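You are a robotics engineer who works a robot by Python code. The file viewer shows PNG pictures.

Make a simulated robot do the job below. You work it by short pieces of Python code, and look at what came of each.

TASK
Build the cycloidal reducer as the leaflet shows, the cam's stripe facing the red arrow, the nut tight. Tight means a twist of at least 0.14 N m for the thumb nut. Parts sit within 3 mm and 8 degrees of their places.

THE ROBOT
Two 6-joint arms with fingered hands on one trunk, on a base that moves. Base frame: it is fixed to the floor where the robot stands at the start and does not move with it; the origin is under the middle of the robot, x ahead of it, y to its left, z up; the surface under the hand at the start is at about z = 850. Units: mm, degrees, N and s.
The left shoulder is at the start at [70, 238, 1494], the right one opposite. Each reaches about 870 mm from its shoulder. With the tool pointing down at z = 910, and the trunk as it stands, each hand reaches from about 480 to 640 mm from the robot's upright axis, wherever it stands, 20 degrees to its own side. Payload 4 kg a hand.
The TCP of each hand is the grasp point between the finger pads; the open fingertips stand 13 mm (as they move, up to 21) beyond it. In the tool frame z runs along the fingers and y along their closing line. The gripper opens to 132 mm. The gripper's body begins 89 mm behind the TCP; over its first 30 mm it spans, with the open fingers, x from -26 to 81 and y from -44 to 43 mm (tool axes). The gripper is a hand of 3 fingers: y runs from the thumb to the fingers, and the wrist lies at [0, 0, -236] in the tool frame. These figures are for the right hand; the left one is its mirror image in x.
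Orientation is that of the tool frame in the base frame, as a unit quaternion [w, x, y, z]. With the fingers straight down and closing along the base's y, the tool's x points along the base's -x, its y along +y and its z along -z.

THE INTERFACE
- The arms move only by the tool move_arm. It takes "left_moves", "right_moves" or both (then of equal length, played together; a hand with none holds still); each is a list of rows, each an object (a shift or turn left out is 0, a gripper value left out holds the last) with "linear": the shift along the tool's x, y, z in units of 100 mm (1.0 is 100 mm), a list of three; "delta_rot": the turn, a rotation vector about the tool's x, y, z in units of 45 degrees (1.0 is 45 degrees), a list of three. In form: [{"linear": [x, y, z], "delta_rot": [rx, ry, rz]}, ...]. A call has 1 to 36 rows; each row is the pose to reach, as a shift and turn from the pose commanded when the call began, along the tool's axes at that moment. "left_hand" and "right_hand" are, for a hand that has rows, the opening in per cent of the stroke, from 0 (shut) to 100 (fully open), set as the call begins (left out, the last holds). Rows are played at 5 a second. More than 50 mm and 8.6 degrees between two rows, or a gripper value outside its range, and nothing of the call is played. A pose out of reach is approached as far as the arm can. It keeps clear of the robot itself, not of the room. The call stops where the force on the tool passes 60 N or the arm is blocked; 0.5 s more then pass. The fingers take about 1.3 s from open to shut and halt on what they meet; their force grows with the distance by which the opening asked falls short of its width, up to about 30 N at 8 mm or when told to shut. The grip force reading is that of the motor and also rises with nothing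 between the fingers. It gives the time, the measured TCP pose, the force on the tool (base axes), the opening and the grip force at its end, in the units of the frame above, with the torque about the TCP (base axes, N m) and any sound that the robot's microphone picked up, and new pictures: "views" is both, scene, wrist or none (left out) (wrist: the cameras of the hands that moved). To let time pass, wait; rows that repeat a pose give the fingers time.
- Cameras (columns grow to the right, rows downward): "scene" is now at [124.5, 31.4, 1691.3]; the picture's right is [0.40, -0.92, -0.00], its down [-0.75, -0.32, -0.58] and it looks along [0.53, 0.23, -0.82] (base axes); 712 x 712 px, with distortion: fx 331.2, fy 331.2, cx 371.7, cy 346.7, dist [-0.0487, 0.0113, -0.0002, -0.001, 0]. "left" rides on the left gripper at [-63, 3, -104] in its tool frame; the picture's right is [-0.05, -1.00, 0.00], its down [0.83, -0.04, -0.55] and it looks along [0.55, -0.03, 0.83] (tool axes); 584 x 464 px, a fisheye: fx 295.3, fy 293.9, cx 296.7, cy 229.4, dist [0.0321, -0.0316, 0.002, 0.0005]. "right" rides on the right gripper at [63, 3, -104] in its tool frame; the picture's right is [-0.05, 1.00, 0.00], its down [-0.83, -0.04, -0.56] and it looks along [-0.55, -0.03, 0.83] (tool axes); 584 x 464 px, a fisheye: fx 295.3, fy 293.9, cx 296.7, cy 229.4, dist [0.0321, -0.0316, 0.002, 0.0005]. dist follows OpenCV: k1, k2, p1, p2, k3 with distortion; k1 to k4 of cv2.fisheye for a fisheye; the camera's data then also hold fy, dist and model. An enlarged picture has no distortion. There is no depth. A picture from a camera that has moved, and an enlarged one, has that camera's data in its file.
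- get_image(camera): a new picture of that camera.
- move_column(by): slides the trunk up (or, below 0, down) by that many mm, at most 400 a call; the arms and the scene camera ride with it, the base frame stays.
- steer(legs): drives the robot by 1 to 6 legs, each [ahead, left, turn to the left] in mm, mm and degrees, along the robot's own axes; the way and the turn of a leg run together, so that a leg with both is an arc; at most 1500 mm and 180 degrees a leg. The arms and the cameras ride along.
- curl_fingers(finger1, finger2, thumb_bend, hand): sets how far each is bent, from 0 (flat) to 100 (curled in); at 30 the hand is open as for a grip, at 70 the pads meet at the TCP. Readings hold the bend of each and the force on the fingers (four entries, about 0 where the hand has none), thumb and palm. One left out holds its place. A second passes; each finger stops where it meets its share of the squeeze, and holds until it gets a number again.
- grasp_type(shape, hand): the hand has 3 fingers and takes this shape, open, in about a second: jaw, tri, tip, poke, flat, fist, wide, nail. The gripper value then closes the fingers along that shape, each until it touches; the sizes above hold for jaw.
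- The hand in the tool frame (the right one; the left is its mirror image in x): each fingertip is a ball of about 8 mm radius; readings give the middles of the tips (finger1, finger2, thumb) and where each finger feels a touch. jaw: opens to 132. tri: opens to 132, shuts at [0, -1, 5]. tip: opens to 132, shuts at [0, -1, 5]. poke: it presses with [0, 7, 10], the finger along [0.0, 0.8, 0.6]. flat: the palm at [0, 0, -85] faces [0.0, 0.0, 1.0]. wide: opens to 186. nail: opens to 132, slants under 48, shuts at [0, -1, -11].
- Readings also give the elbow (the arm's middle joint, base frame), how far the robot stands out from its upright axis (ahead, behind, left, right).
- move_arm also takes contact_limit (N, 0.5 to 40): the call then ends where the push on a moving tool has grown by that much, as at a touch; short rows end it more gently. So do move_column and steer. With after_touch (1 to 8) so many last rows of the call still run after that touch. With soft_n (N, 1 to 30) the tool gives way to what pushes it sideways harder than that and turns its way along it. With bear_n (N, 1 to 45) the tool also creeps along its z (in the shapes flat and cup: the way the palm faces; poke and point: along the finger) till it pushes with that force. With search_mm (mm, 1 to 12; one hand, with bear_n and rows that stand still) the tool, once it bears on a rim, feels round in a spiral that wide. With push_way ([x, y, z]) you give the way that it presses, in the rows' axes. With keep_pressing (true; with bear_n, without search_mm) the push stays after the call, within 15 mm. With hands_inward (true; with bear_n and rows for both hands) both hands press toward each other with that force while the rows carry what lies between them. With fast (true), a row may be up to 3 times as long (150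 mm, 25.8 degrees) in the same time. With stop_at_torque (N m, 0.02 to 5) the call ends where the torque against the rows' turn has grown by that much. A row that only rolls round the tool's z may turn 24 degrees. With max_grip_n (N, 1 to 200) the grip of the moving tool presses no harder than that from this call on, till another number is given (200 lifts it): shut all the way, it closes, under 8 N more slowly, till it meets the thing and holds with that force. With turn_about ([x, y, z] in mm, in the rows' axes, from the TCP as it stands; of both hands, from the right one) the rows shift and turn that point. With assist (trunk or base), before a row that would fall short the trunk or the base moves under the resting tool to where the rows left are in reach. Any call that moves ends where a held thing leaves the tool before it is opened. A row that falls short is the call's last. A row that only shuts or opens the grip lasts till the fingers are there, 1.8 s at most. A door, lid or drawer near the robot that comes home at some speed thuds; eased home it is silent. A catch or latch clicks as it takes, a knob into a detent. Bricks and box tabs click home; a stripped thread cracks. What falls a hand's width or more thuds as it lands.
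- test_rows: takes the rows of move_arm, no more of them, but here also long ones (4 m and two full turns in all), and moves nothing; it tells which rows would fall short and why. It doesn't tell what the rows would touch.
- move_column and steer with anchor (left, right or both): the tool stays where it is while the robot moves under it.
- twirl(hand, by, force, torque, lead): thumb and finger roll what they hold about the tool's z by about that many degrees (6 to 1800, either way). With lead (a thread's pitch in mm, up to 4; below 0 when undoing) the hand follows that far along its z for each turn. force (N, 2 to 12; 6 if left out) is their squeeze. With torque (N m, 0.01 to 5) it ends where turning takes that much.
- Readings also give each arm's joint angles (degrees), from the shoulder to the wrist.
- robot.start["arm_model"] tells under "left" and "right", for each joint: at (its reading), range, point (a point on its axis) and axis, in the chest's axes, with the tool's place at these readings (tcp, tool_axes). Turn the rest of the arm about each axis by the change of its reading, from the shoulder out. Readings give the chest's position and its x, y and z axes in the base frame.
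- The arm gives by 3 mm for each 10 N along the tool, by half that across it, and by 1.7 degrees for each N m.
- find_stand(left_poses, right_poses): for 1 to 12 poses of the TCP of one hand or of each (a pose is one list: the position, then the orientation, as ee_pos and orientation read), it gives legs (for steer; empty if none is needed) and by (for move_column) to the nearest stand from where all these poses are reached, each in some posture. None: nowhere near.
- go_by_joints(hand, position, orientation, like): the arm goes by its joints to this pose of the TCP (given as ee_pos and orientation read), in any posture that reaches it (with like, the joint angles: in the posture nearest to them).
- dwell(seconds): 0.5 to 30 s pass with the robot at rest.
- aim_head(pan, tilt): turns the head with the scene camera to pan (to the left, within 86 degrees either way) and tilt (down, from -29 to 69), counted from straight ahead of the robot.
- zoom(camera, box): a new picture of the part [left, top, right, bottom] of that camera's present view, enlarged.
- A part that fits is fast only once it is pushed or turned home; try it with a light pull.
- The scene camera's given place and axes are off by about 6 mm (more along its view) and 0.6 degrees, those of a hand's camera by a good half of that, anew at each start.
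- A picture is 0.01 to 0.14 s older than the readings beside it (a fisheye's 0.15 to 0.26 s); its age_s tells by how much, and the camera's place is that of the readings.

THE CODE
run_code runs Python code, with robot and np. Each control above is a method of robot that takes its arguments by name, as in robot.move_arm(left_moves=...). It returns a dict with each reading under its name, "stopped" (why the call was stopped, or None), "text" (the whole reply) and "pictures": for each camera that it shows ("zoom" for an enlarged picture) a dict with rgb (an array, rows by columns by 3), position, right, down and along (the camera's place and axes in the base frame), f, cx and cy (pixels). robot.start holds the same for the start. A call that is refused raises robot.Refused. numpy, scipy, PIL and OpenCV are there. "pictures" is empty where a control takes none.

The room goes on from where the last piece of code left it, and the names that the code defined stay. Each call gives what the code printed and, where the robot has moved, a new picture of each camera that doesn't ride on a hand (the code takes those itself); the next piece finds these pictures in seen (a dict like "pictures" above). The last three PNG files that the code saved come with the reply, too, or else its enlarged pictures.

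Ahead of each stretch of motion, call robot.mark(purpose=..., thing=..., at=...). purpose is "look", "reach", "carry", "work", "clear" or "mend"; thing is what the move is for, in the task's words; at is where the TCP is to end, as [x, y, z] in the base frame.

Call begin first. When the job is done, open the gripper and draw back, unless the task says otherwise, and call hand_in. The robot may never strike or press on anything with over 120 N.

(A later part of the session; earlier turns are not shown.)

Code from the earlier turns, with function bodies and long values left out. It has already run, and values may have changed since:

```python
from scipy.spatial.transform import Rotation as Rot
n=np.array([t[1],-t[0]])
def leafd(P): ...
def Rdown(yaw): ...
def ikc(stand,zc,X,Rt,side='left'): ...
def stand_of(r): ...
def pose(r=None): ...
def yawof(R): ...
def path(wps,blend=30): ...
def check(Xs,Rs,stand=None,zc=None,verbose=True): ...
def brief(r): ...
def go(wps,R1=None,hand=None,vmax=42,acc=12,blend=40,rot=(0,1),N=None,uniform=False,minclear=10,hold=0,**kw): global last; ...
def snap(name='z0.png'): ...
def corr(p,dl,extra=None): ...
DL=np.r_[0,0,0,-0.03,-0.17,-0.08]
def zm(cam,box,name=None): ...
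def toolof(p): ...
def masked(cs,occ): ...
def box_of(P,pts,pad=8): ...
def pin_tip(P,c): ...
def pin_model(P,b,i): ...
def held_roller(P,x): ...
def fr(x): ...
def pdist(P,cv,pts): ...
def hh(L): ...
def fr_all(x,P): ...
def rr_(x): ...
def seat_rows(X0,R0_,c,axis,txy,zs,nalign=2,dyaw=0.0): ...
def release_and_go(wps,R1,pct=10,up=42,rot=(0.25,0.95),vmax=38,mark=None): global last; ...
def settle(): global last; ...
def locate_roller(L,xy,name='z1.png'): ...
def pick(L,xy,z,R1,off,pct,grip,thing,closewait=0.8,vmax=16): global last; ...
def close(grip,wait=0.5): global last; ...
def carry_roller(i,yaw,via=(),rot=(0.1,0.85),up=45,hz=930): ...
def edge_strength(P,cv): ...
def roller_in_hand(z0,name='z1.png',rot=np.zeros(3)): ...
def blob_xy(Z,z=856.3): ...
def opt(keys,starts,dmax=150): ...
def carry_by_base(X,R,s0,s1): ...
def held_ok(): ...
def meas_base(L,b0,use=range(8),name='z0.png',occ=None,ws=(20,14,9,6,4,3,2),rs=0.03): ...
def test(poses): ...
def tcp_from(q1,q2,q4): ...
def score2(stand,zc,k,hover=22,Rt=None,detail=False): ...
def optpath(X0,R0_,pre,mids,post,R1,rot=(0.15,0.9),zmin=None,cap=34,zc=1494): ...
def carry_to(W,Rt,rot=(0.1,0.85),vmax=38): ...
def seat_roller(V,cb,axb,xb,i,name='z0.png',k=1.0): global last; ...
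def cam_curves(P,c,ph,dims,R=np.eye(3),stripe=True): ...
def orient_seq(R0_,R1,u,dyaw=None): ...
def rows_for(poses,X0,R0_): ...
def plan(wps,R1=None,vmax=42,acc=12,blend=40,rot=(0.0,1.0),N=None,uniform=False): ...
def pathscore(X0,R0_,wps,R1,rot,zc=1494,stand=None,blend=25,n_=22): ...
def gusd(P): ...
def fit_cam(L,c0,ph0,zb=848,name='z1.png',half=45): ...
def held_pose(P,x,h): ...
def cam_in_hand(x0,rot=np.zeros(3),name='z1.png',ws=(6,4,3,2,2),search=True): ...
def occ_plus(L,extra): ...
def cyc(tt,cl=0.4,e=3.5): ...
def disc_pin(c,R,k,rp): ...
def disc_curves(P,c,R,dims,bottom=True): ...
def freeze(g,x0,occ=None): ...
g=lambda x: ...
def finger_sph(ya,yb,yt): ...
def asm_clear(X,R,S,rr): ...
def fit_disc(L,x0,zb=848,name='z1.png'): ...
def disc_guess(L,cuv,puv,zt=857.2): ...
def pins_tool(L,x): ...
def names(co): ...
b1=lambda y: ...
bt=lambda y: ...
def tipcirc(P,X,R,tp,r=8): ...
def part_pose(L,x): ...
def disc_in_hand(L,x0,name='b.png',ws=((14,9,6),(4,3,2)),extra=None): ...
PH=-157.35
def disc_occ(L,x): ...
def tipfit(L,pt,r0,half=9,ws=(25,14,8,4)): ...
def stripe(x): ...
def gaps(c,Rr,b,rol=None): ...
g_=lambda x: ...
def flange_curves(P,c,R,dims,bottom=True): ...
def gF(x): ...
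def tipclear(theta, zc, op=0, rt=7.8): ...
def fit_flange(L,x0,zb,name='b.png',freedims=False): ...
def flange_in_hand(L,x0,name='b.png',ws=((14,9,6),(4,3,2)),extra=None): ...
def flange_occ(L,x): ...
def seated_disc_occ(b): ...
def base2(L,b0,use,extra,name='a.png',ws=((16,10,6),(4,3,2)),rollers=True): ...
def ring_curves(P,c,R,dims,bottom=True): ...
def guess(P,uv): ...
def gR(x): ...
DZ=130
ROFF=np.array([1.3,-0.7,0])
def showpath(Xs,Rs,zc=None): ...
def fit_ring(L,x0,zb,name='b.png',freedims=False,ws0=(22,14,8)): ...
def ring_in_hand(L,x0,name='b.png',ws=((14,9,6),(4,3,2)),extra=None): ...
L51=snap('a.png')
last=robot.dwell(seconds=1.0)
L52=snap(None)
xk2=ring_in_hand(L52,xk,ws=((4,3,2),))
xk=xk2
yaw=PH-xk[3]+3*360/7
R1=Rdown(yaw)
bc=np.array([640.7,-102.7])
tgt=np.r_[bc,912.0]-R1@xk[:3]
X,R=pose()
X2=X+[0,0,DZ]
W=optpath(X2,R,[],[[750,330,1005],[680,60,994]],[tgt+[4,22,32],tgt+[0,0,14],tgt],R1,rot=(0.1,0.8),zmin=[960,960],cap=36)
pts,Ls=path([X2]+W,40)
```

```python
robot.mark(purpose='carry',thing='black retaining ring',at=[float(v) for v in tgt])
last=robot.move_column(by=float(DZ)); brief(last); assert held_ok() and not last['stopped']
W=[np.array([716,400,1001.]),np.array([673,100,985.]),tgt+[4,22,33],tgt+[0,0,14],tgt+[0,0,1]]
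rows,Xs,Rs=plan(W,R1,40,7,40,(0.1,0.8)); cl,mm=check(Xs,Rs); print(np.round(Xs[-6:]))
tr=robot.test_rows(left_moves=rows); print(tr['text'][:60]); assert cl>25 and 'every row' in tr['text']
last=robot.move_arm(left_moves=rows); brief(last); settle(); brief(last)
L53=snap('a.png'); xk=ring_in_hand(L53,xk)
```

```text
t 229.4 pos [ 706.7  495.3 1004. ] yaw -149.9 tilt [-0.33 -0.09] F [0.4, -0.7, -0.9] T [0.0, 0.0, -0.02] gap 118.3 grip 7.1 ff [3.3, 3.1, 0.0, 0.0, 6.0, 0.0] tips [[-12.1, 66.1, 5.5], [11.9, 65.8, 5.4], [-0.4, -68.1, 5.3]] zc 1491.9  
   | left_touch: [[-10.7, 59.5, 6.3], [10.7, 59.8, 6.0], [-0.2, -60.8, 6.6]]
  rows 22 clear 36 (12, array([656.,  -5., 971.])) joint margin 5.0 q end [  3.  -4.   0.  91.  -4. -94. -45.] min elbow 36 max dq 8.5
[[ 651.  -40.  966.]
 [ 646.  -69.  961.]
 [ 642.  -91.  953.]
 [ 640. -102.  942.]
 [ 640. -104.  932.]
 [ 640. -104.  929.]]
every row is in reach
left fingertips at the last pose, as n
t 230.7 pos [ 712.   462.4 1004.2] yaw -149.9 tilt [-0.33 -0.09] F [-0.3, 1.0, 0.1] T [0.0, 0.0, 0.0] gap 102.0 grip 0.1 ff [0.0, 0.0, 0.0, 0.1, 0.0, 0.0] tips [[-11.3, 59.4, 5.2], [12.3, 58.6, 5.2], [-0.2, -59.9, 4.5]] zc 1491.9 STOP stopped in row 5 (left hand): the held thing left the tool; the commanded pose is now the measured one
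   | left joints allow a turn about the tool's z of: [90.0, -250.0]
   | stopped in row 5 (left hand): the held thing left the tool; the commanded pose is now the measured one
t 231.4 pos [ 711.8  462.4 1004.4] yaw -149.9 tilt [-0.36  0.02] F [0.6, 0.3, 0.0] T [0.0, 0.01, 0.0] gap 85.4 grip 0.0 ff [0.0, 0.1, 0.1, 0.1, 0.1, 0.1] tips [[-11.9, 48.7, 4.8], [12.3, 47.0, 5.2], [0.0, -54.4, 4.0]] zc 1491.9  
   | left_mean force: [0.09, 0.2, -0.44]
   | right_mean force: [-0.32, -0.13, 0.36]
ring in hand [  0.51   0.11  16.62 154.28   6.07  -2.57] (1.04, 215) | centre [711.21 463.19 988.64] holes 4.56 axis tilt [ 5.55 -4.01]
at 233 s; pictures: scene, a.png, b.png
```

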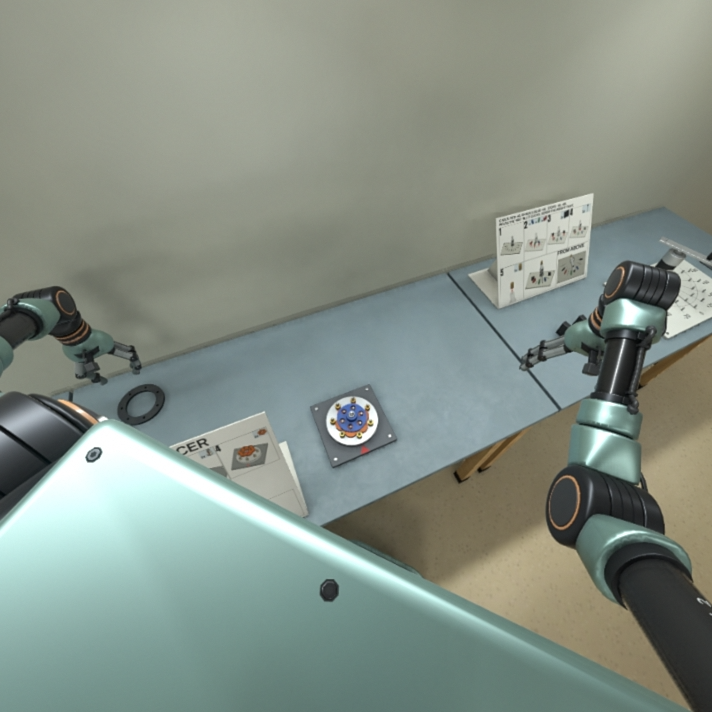

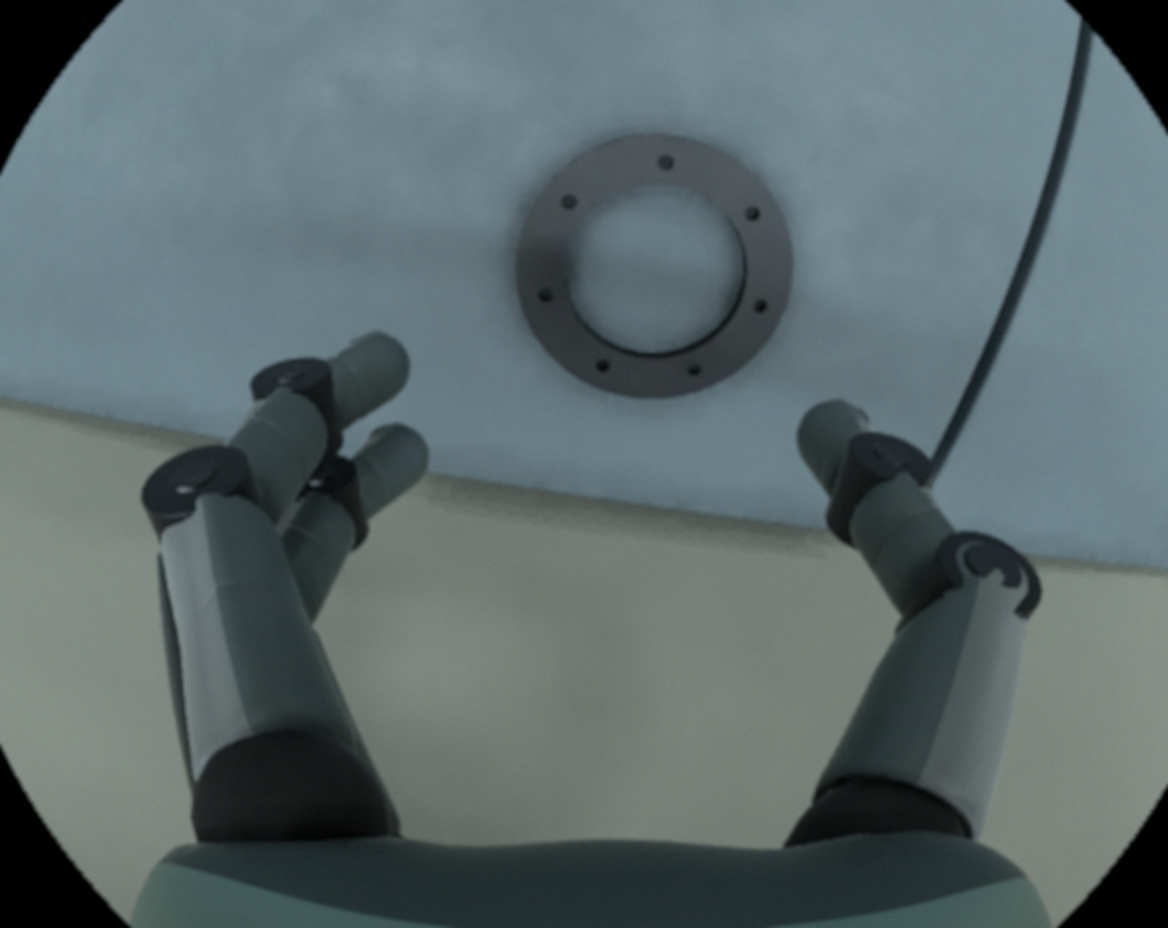

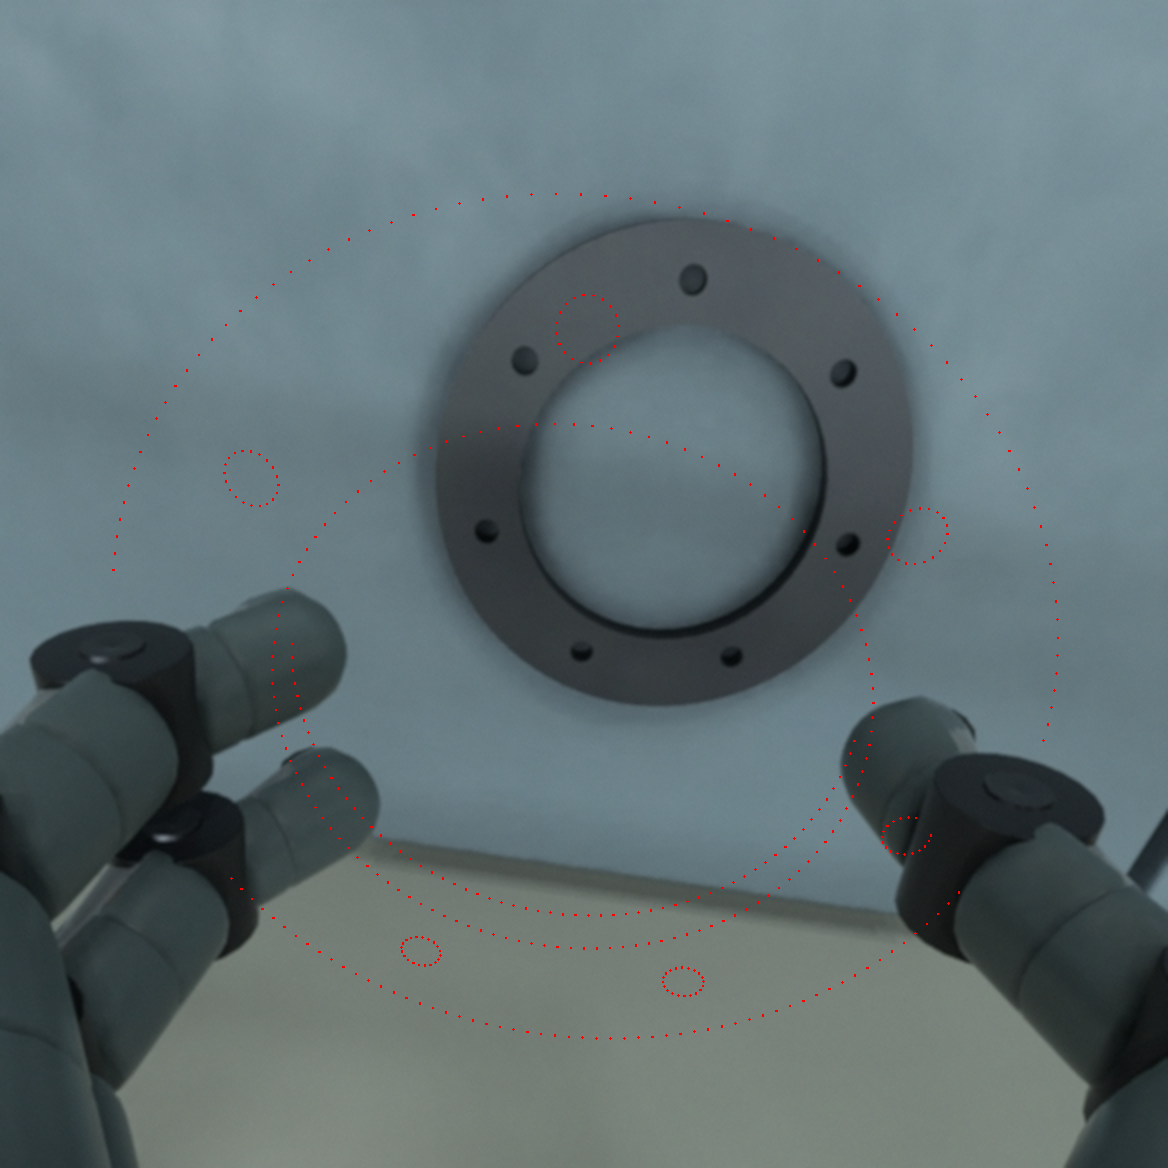

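```python
L53=snap(None)
g1_,r1=guess(corr(L53,DL),np.array([(666,162),(752,213),(761,306),(694,370),(603,366),(546,296),(569,202)])/2); print(g1_,r1)
xr=fit_ring(L53,g1_,848,ws0=(14,8,5))
st=stand_of(last)
for s in np.linspace(0,1,7):
    X_=np.r_[xr[:2]+(np.array([770,170])-xr[:2])*s,880]; out=[]
    for zc in (1364,1380,1400,1420,1440,1460,1493):
        r=ikc(st,zc,X_,Rdown(-150)); out.append(None if r is None else (round(r[0][3]),round(r[1])))
    print(np.round(X_),out)
print(last['text'])
```

```text
[702.94 490.79   5.33] 50.60695015604944
ring [702.51 490.35   5.19 848.91] (0.16, 456)
[703. 490. 880.] [(40, 57), (35, 58), (26, 66), None, None, None, None]
[714. 437. 880.] [(56, 74), (52, 69), (47, 68), (41, 71), (33, 79), (20, 98), None]
[725. 384. 880.] [(66, 73), (63, 67), (59, 66), (54, 68), (49, 73), (42, 81), (25, 104)]
[736. 330. 880.] [(73, 53), (70, 51), (66, 52), (62, 56), (58, 63), (52, 72), (41, 86)]
[748. 277. 880.] [(77, 22), (75, 24), (71, 30), (68, 38), (63, 48), (58, 57), (48, 71)]
[759. 223. 880.] [(80, -11), (78, -3), (74, 7), (71, 19), (66, 29), (62, 39), (53, 57)]
[770. 170. 880.] [(81, -32), (79, -23), (75, -9), (72, 0), (68, 10), (63, 22), (54, 45)]
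time_s: 231.4
left_ee_pos: [711.8, 462.4, 1004.4]
left_orientation: [-0.001, 0.966, 0.26, -0.003]
left_force: [0.6, 0.3, 0.0]
left_mean force: [0.09, 0.2, -0.44]
left_wrist_torque: [0.0, 0.01, 0.0]
left_finger_gap: 85.4
left_gripper_force: 0.0
left_shape: jaw
left_bend: [45.0, 46.0, 42.0]
left_finger forces: [0.0, 0.1, 0.1, 0.1, 0.1, 0.1]
left_fingertips: [[-11.9, 48.7, 4.8], [12.3, 47.0, 5.2], [0.0, -54.4, 4.0]]
left_joint angles: [-15.0, 69.6, 0.0, 47.9, 85.0, -65.4, -78.7]
left_elbow: [448.6, 340.6, 1377.5]
right_ee_pos: [616.2, -538.5, 1136.4]
right_orientation: [-0.001, 0.215, 0.977, -0.001]
right_force: [-0.4, 0.0, -0.1]
right_mean force: [-0.32, -0.13, 0.36]
right_wrist_torque: [-0.01, 0.0, 0.01]
right_finger_gap: 131.9
right_gripper_force: 0.2
right_shape: jaw
right_bend: [30.0, 30.0, 30.0]
right_finger forces: [0.0, 0.1, 0.0, 0.1, 0.1, 0.0]
right_fingertips: [[11.8, 74.2, 5.1], [-12.2, 74.5, 5.3], [-0.3, -74.9, 4.1]]
right_joint angles: [38.8, -6.6, 0.0, 76.9, -5.8, -115.7, -88.3]
right_elbow: [337.2, -422.7, 1264.4]
trunk travel left (down, up): [-939.0, 1.0]
robot x, y, heading: [159.3, -116.2, -24.9]
stands out: [632.0, 265.0, 812.0, 296.0]
chest position: [162.7, -119.1, 1491.9]
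chest axes: [[0.9072, -0.4207, -0.0022], [0.4207, 0.9072, -0.0018], [0.0028, 0.0008, 1.0]]
head pan, tilt: [23.4, 54.5]
at 234 s; pictures: b.png
```

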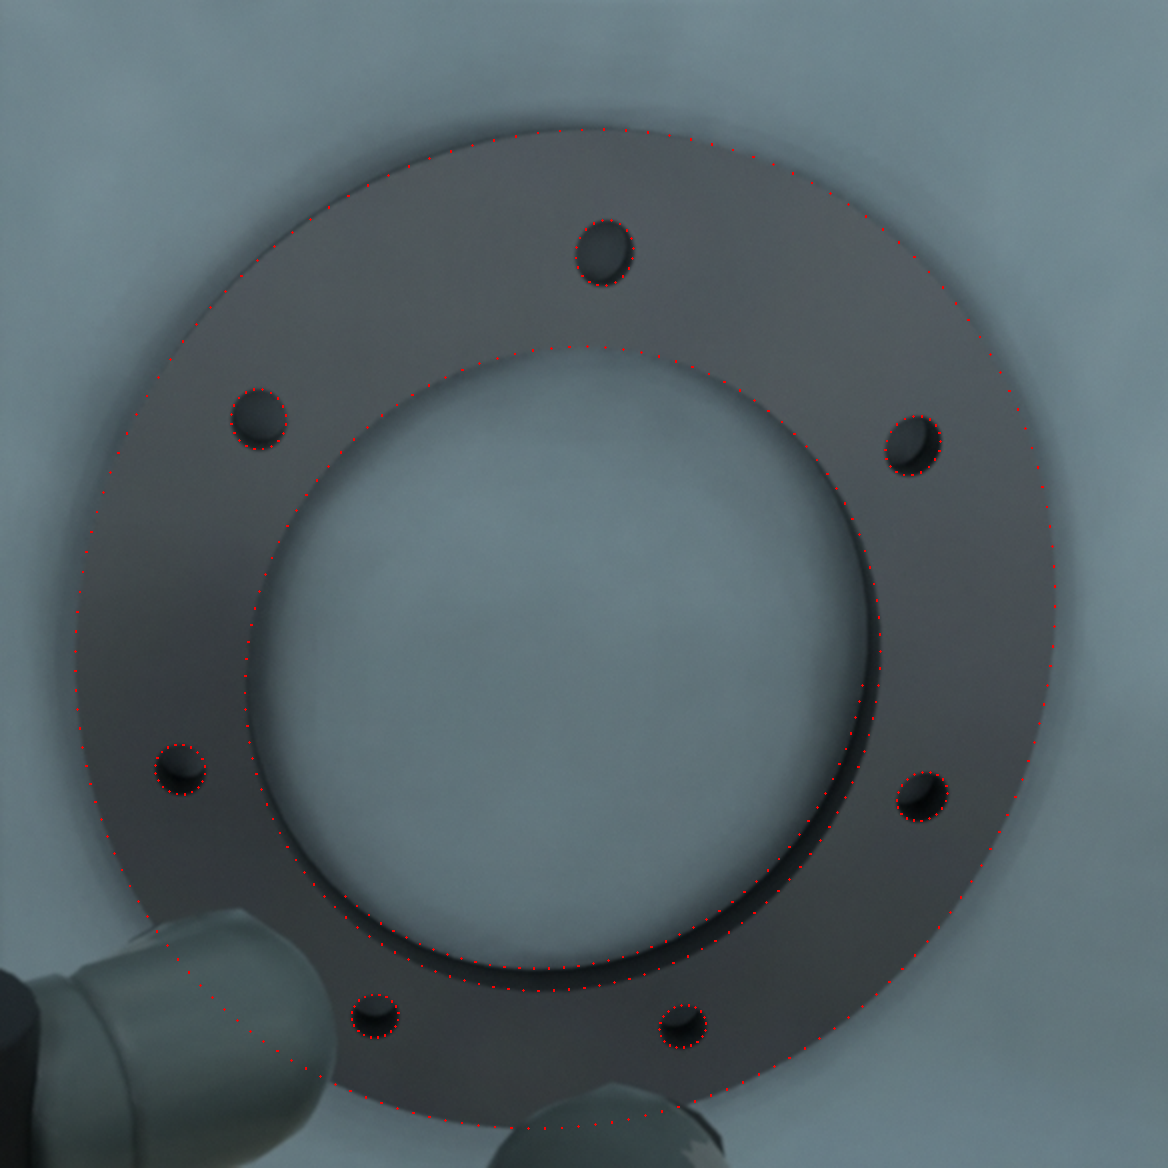

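```python
X,R=pose(); R1=Rdown(-150.0); Xc,Rc=toolof(L53)
hov=np.r_[xr[:2],882+DZ]-R1@ROFF; t2=hov+(X-Xc)
robot.mark(purpose='mend',thing='black retaining ring',at=[float(v) for v in hov-[0,0,DZ]])
go([t2],R1,hand=100,vmax=12,acc=5)
last=robot.move_column(by=-float(DZ)); brief(last)
settle(); L54=snap(None); xr=fit_ring(L54,xr,848.5); Xc,Rc=toolof(L54); print(Rc.T@(np.r_[xr[:2],xr[3]]-Xc), xr[2]-yawof(Rc),np.degrees(Rc[:2,2]))
```

```text
rows 5 clear 185 (17, array([ 711.,  465., 1005.])) joint margin 39.6 q end [-13.  69.   0.  42.  86. -66. -85.] min elbow 42 max dq 2.0
t 235.9 pos [ 701.6  488.6 1012.6] yaw -150.0 tilt [ 0.14 -0.08] F [-0.2, -0.5, 0.4] T [0.01, 0.04, 0.03] gap 131.3 grip 0.1 ff [0.0, 0.0, 0.0, 0.0, 0.0, 0.1] tips [[-12.2, 74.2, 4.8], [11.9, 73.7, 4.3], [0.3, -76.0, 4.3]] zc 1491.9  
   | left joints allow a turn about the tool's z of: [80.0, -250.0]
t 238.0 pos [702.5 488.  881.7] yaw -150.0 tilt [ 0.14 -0.08] F [0.0, 0.3, 0.5] T [0.02, 0.03, -0.02] gap 130.7 grip 0.1 ff [0.1, 0.0, 0.0, 0.0, 0.0, 0.0] tips [[-12.2, 74.2, 4.8], [11.9, 73.7, 4.3], [0.1, -75.5, 3.9]] zc 1362.5  
ring [701.93 488.89   5.2  848.47] (0.15, 481)
[ 1.24 -0.43 33.81] 155.1477079886837 [ 0.09 -0.  ]
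at 239 s; pictures: scene, b.png
```

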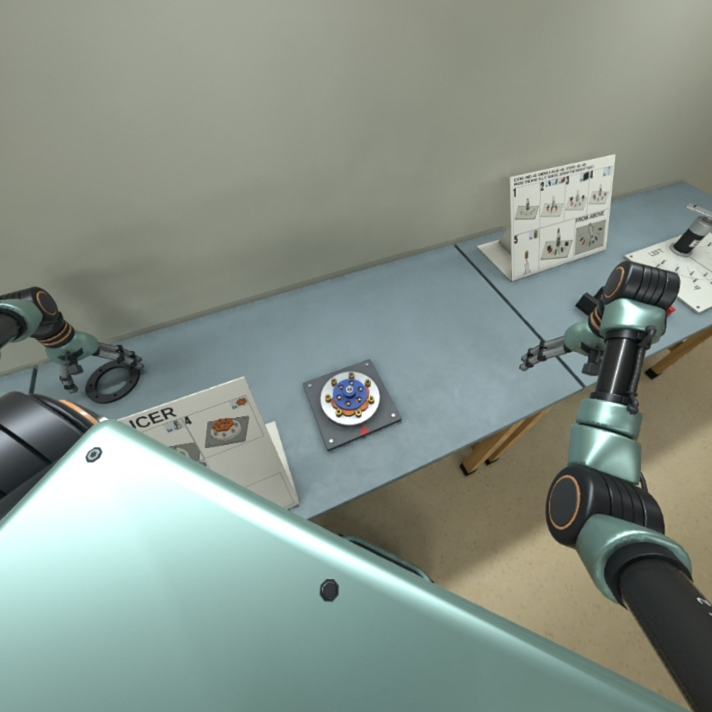

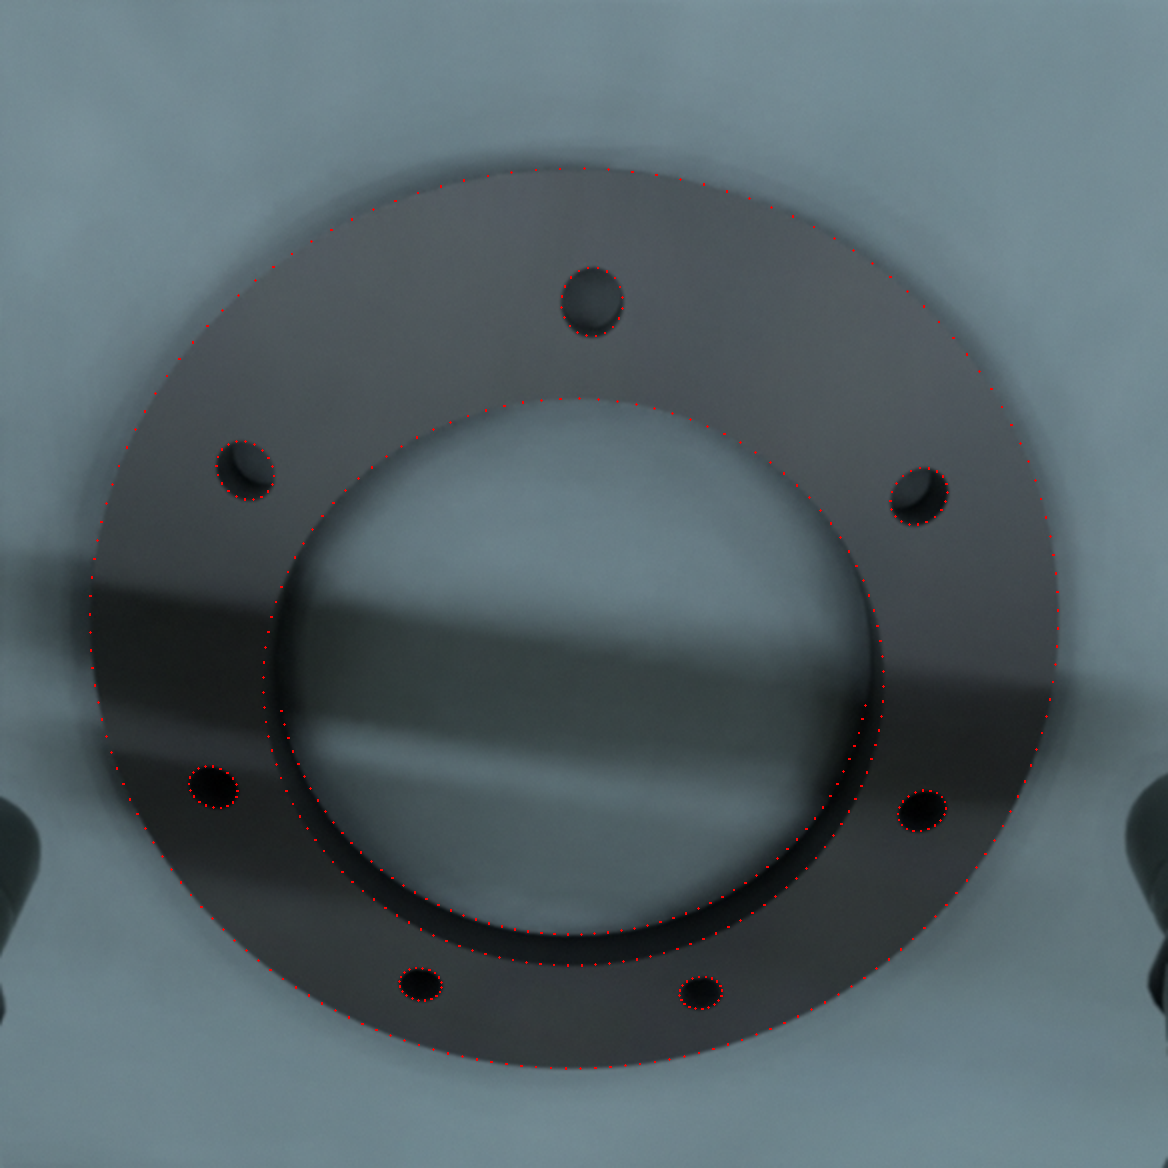

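```python
X,R=pose()
robot.mark(purpose='mend',thing='black retaining ring',at=[float(X[0]),float(X[1]),float(X[2]-21)])
rows=[{'linear':[0,0.003,z/100],'delta_rot':[0.3/45*min(1,z/10),0,0]} for z in (4,9,14,17.3,19.2)]
# a positive turn about the tool's x lifts the thumb's side, so check the sign first
Q=Rot.from_rotvec(np.radians([0.3,0,0])).as_matrix(); print(Q@np.array([0,-70,5.]))
sg=1 if (Q@np.array([0,-70,5.]))[2]>5 else -1
rows=[{'linear':[0,0.002,z/100],'delta_rot':[sg*0.3/45*min(1,z/10),0,0]} for z in (4,9,14,17.3,19.2)]
last=robot.move_arm(left_moves=rows,left_hand=96.5,contact_limit=4); brief(last)
last=robot.move_arm(left_moves=[{'linear':[0,0,0],'delta_rot':[0,0,0]}],left_hand=0,max_grip_n=3); brief(last)
last=robot.move_arm(left_moves=[{'linear':[0,0,z/100],'delta_rot':[0,0,0]} for z in (1.5,3,4.5)],contact_limit=12); brief(last)
settle(); brief(last)
L55=snap(None); xk=ring_in_hand(L55,[1.3,-1.0,14,155.15,0,0])
```

```text
[  0.   -70.03   4.63]
t 240.0 pos [700.6 488.7 861.9] yaw -150.0 tilt [ 0.14 -0.08] F [0.7, 0.7, 0.6] T [0.01, -0.03, 0.03] gap 126.9 grip 0.1 ff [0.4, 0.3, 0.0, 0.1, 0.7, 0.0] tips [[-11.5, 71.2, 4.6], [12.0, 72.2, 5.4], [0.2, -72.8, 3.6]] zc 1362.5  
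   | left_touch: [[-11.6, 70.1, 13.1], -, [0.2, -72.7, 11.8]]
   | left joints allow a turn about the tool's z of: [80.0, -260.0]
t 240.7 pos [700.7 488.6 861.7] yaw -150.0 tilt [ 0.14 -0.08] F [-0.9, 0.9, 2.8] T [-0.03, -0.05, 0.02] gap 117.1 grip 2.4 ff [1.7, 1.6, 0.0, 0.0, 1.9, 0.1] tips [[-11.9, 66.8, 4.3], [12.5, 66.5, 4.8], [-0.8, -69.9, 3.8]] zc 1362.5  
   | left_mean force: [0.4, -0.33, 1.04]
   | left_touch: [[-12.4, 66.5, 8.2], [9.9, 63.7, 7.5], [0.3, -63.6, 6.3]]
   | right_mean force: [-0.13, -0.45, -0.05]
   | left joints allow a turn about the tool's z of: [80.0, -260.0]
t 241.7 pos [700.6 488.7 861.6] yaw -150.0 tilt [ 0.39 -0.13] F [-0.9, 0.0, 9.0] T [-0.09, -0.03, -0.02] gap 117.0 grip 3.2 ff [4.2, 3.2, 0.0, 0.0, 5.8, 0.1] tips [[-11.9, 66.8, 4.3], [12.5, 66.5, 4.8], [0.4, -69.6, 3.4]] zc 1363.1  
   | left_touch: [[-11.2, 67.6, 9.3], [10.3, 67.2, 9.8], [-1.4, -69.3, 7.8]]
   | left joints allow a turn about the tool's z of: [80.0, -260.0]
t 242.2 pos [700.6 488.7 861.6] yaw -150.0 tilt [ 0.39 -0.13] F [-0.6, -0.6, 8.8] T [-0.09, -0.01, 0.01] gap 117.0 grip 3.4 ff [4.2, 3.5, 0.0, 0.0, 6.0, 0.0] tips [[-11.9, 66.8, 4.3], [12.5, 66.5, 4.8], [0.4, -69.6, 3.4]] zc 1363.0  
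   | left_mean force: [-0.66, -0.31, 9.27]
   | left_touch: [[-11.8, 67.8, 10.6], [9.9, 67.1, 9.6], [-1.3, -69.4, 8.8]]
   | right_mean force: [0.09, -0.19, -0.11]
ring in hand [  1.19  -1.95  14.38 155.16   0.38  -0.2 ] (0.14, 472) | centre [701.43 491.37 847.13] holes 5.21 axis tilt [-0.03  0.02]
at 242 s; pictures: scene, b.png
```

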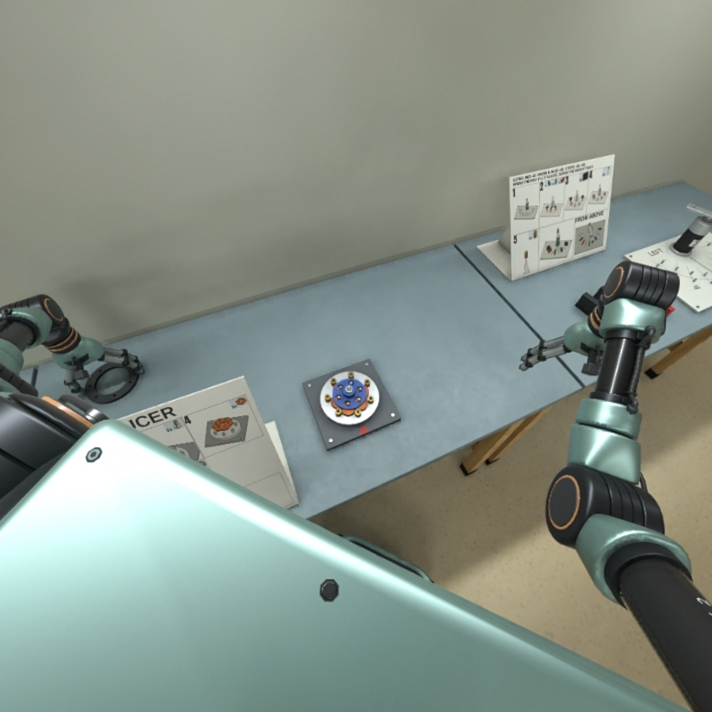

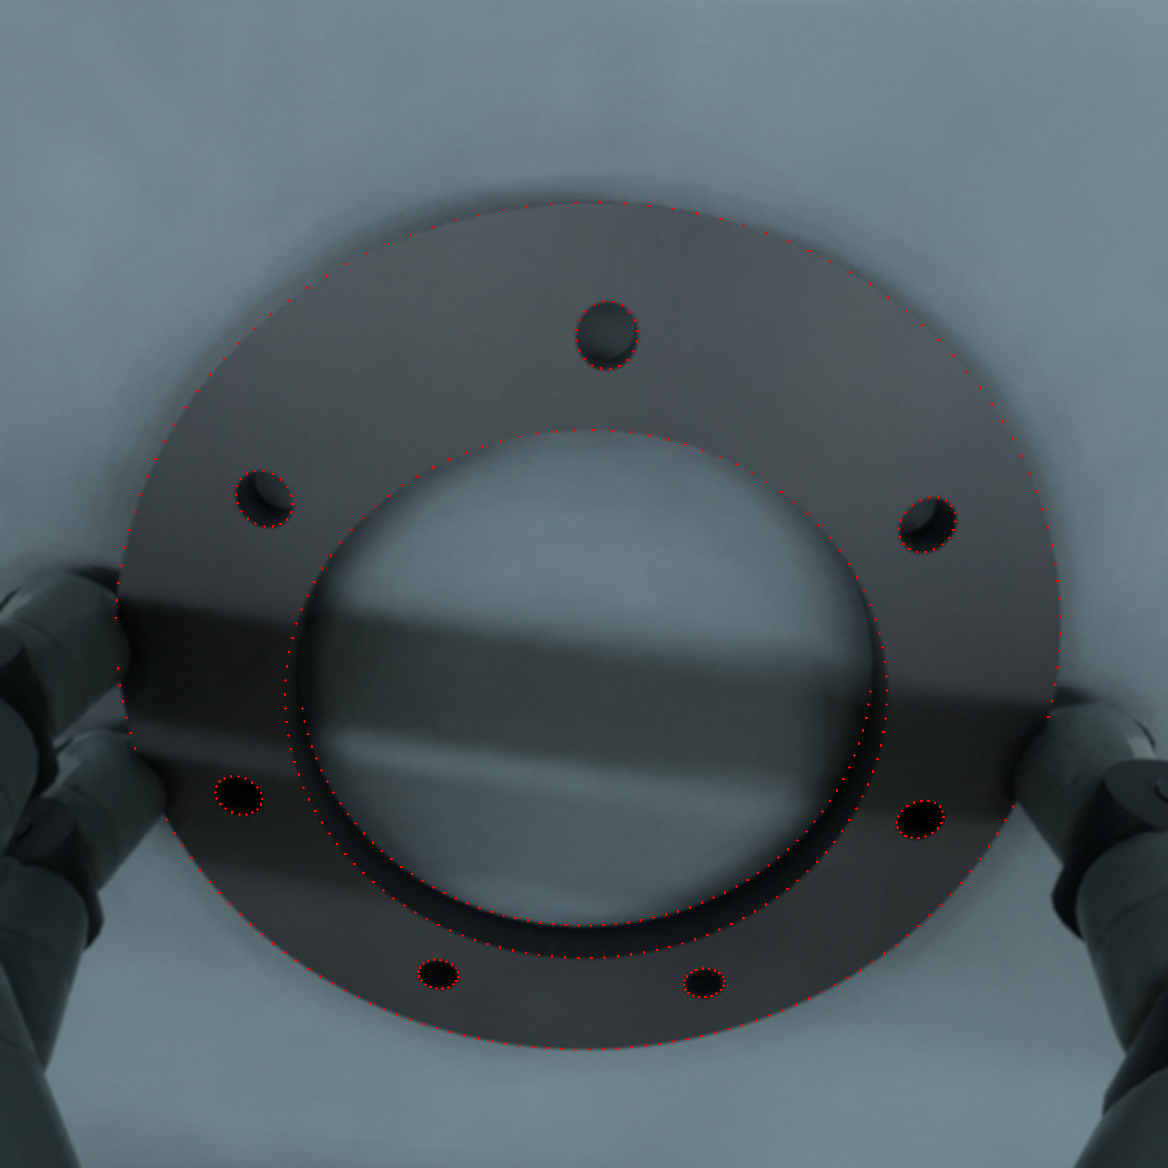

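```python
last=robot.move_arm(left_moves=[{'linear':[0,0,0],'delta_rot':[0,0,0]}],left_hand=0,max_grip_n=7.5); brief(last)
last=robot.dwell(seconds=0.5); brief(last)
X,R=pose()
robot.mark(purpose='carry',thing='black retaining ring',at=[float(X[0]),float(X[1]),float(X[2]+12)])
last=robot.move_arm(left_moves=[{'linear':[0,0,-z/100],'delta_rot':[0,0,0]} for z in (2.5,6,11,16)]); brief(last)
settle(); brief(last)
L56=snap(None); xk=ring_in_hand(L56,xk)
Z=zm('left',[410,175,490,255],'a.png'); Z2=zm('left',[125,150,215,250],'c.png')
```

```text
t 242.9 pos [700.6 488.7 861.8] yaw -150.0 tilt [ 0.36 -0.02] F [-0.1, 0.2, 9.7] T [-0.02, -0.01, 0.02] gap 117.1 grip 7.7 ff [4.3, 4.3, 0.0, 0.1, 8.0, 0.1] tips [[-12.3, 66.3, 4.8], [12.5, 66.5, 4.8], [0.4, -69.6, 3.4]] zc 1363.0  
   | left_mean force: [-0.61, 0.09, 9.13]
   | left_touch: [[-11.9, 67.2, 10.1], [9.4, 65.3, 9.4], [0.1, -68.2, 7.6]]
   | right_mean force: [0.15, 0.06, 0.43]
   | left joints allow a turn about the tool's z of: [80.0, -260.0]
t 243.4 pos [700.6 488.6 861.8] yaw -150.0 tilt [ 0.36 -0.02] F [-0.2, -1.1, 9.2] T [-0.02, -0.01, 0.0] gap 117.0 grip 7.5 ff [4.3, 4.4, 0.1, 0.0, 7.9, 0.0] tips [[-12.3, 66.3, 4.8], [12.5, 66.5, 4.8], [0.4, -69.6, 3.4]] zc 1363.0  
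   | left_mean force: [-0.74, -0.42, 9.36]
   | left_touch: [[-11.9, 67.3, 10.6], [10.1, 66.6, 9.7], [0.4, -67.3, 8.1]]
   | right_mean force: [0.14, 0.1, -0.08]
t 244.5 pos [702.8 487.1 873. ] yaw -150.0 tilt [ 0.25 -0.05] F [-0.5, -0.1, -2.0] T [0.03, 0.02, -0.02] gap 116.4 grip 7.7 ff [3.5, 3.6, 0.1, 0.0, 7.0, 0.1] tips [[-12.3, 66.3, 4.8], [12.5, 66.5, 4.8], [0.4, -69.6, 3.4]] zc 1362.0  
   | left_touch: [[-11.2, 60.2, 4.2], [10.7, 60.2, 5.0], [0.4, -62.2, 4.5]]
   | left joints allow a turn about the tool's z of: [80.0, -250.0]
t 245.0 pos [702.6 487.3 872.8] yaw -150.0 tilt [ 0.25 -0.05] F [0.0, -0.5, -1.6] T [0.03, 0.01, 0.01] gap 116.4 grip 7.3 ff [3.5, 3.6, 0.1, 0.0, 6.9, 0.0] tips [[-12.3, 66.3, 4.8], [12.5, 66.5, 4.8], [0.4, -69.6, 3.4]] zc 1362.0  
   | left_mean force: [-0.15, -0.03, -1.65]
   | left_touch: [[-10.9, 60.3, 4.4], [10.8, 59.4, 5.4], [-0.5, -61.7, 5.1]]
   | right_mean force: [-0.01, 0.16, 0.25]
ring in hand [  1.19  -2.01  15.33 155.11  -0.11  -0.18] (0.14, 470) | centre [701.23 490.86 858.61] holes 5.20 axis tilt [-0.13  0.28]
at 245 s; pictures: scene, b.png, a.png, c.png
```

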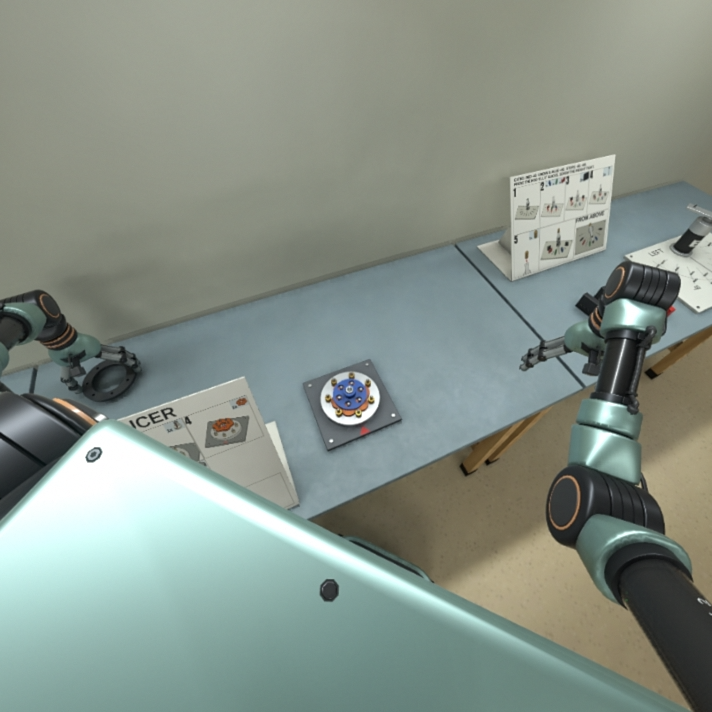

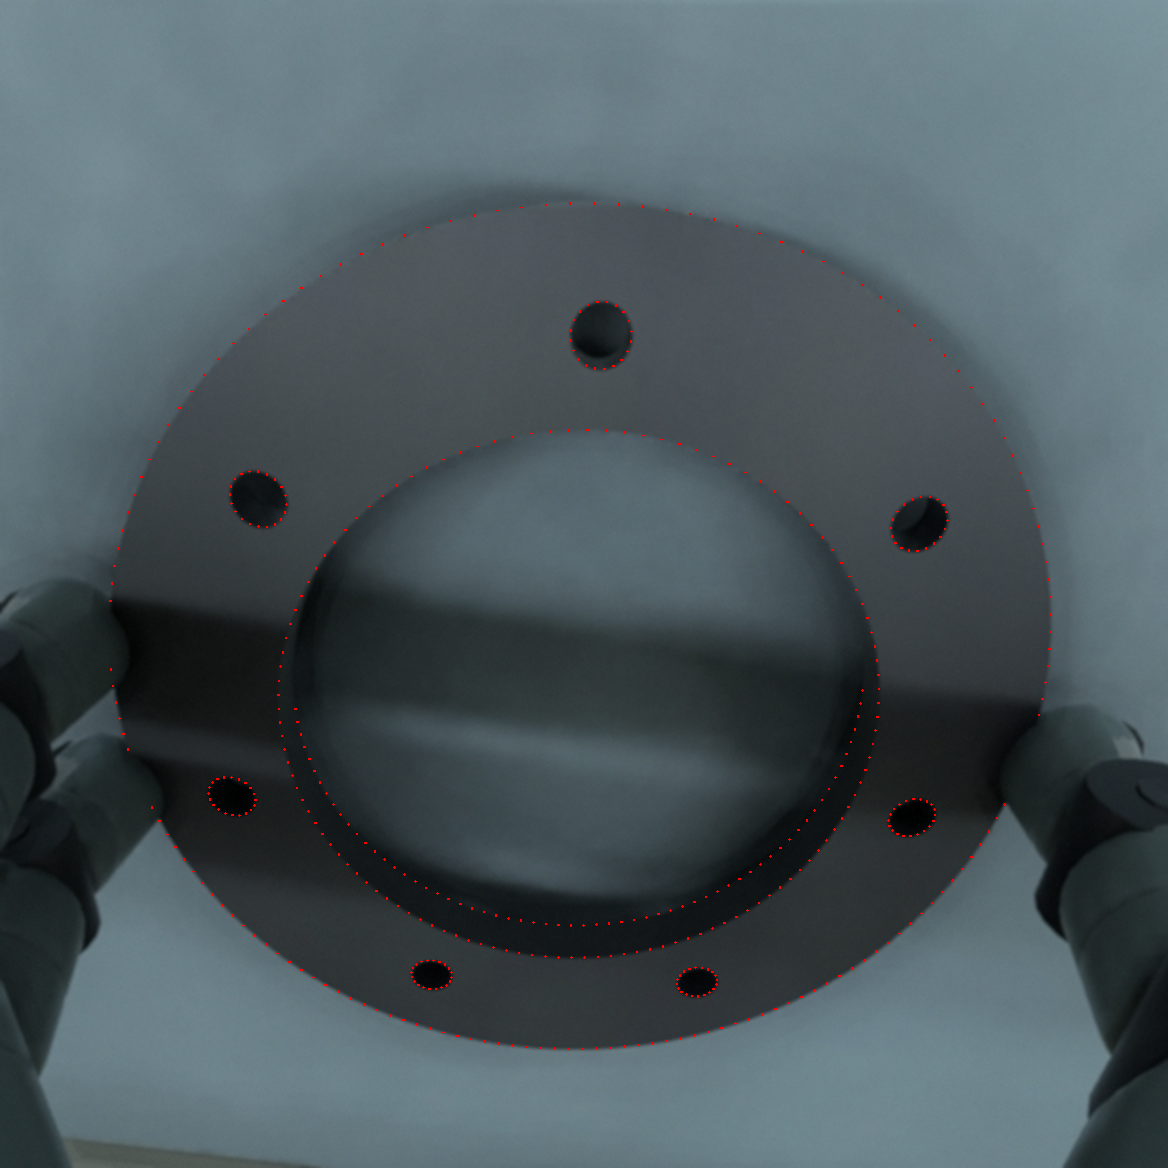

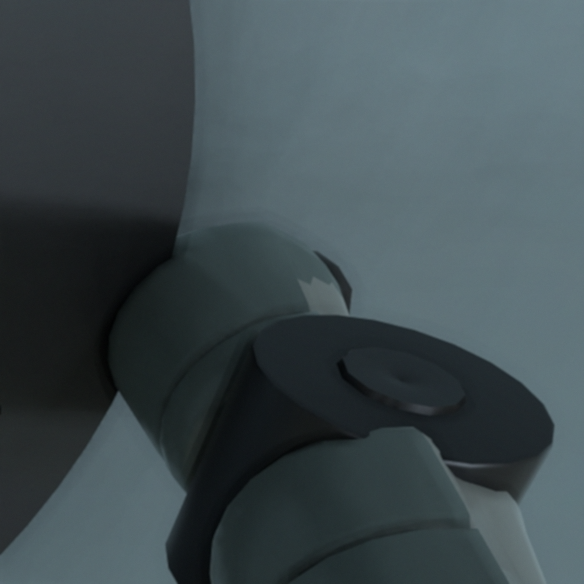

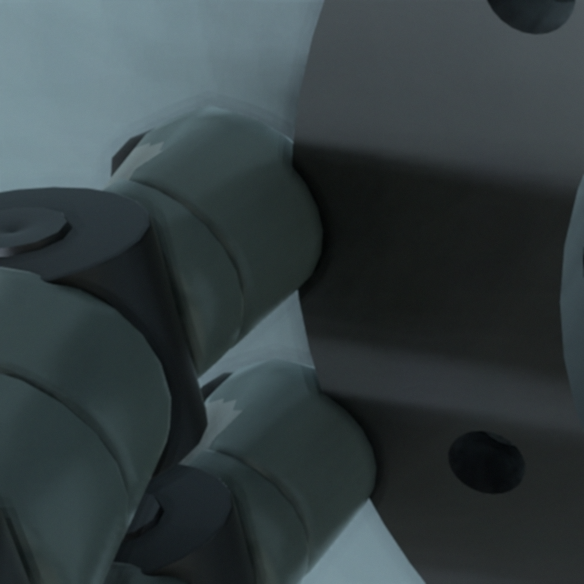

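```python
yaw=PH-xk[3]+3*360/7; R2=Rdown(yaw); print(yaw)
X,R=pose(); P1=np.array([742,325,879.])
rows,Xs,Rs=plan([X+[6,-30,4],P1],R2,26,5,40,(0.1,0.9)); cl,mm=check(Xs,Rs)
tr=robot.test_rows(left_moves=rows); print(tr['text'][:60]); assert cl>30 and 'every row' in tr['text']
for zc in (1362,1400,1440,1493): r=ikc(st,zc,P1,R2); print(zc,np.round(r[0]),round(r[1]))
robot.mark(purpose='carry',thing='black retaining ring',at=[float(v) for v in P1])
last=robot.move_arm(left_moves=rows); brief(last); assert held_ok() and not last['stopped']
last=robot.move_column(by=float(DZ),anchor='left'); brief(last)
L57=snap(None); xk2=ring_in_hand(L57,xk); print(xk2-xk)
```

```text
-158.17744723239161
  rows 12 clear 43 (17, array([742., 325., 879.])) joint margin 39.6 q end [-13.  66.   0.  72.  71. -71. -61.] min elbow 42 max dq 4.6
every row is in reach
left fingertips at the last pose, as n
1362 [-13.  66.   0.  72.  71. -71. -61.] 43
1400 [ -7.  58.   0.  65.  63. -71. -65.] 45
1440 [ -1.  52.   0.  56.  57. -69. -71.] 59
1493 [ 10.  44.   0.  39.  50. -64. -80.] 86
t 248.1 pos [739.6 325.4 879.7] yaw -158.0 tilt [-0.18 -0.27] F [0.2, -0.5, -1.4] T [0.0, 0.02, -0.02] gap 116.4 grip 7.4 ff [3.4, 3.7, 0.1, 0.0, 6.9, 0.0] tips [[-12.3, 66.3, 4.8], [12.5, 66.5, 4.8], [0.4, -69.6, 3.4]] zc 1362.0  
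   | left_touch: [[-11.3, 60.6, 4.5], [11.2, 60.2, 4.7], [0.4, -61.9, 7.2]]
   | left joints allow a turn about the tool's z of: [110.0, -230.0]
t 250.9 pos [741.1 327.  880.6] yaw -158.0 tilt [-0.2  -0.16] F [0.5, -0.2, 0.4] T [-0.04, 0.0, -0.01] gap 98.3 grip 0.0 ff [0.0, 0.0, 0.1, 0.0, 0.0, 0.1] tips [[-11.5, 56.5, 5.5], [11.8, 56.7, 5.8], [1.0, -59.0, 4.3]] zc 1491.0 STOP the held thing left the tool; the commanded pose is now the measured one
   | stopped: the held thing left the tool; the commanded pose is now the measured one
ring in hand [ -0.79  -3.69  17.67 152.66  -5.89  -2.13] (1.07, 337) | centre [740.47 331.22 862.64] holes 46.21 axis tilt [-0.29  6.5 ]
[-1.98 -1.69  2.34 -2.45 -5.78 -1.95]
at 252 s; pictures: scene, b.png
```

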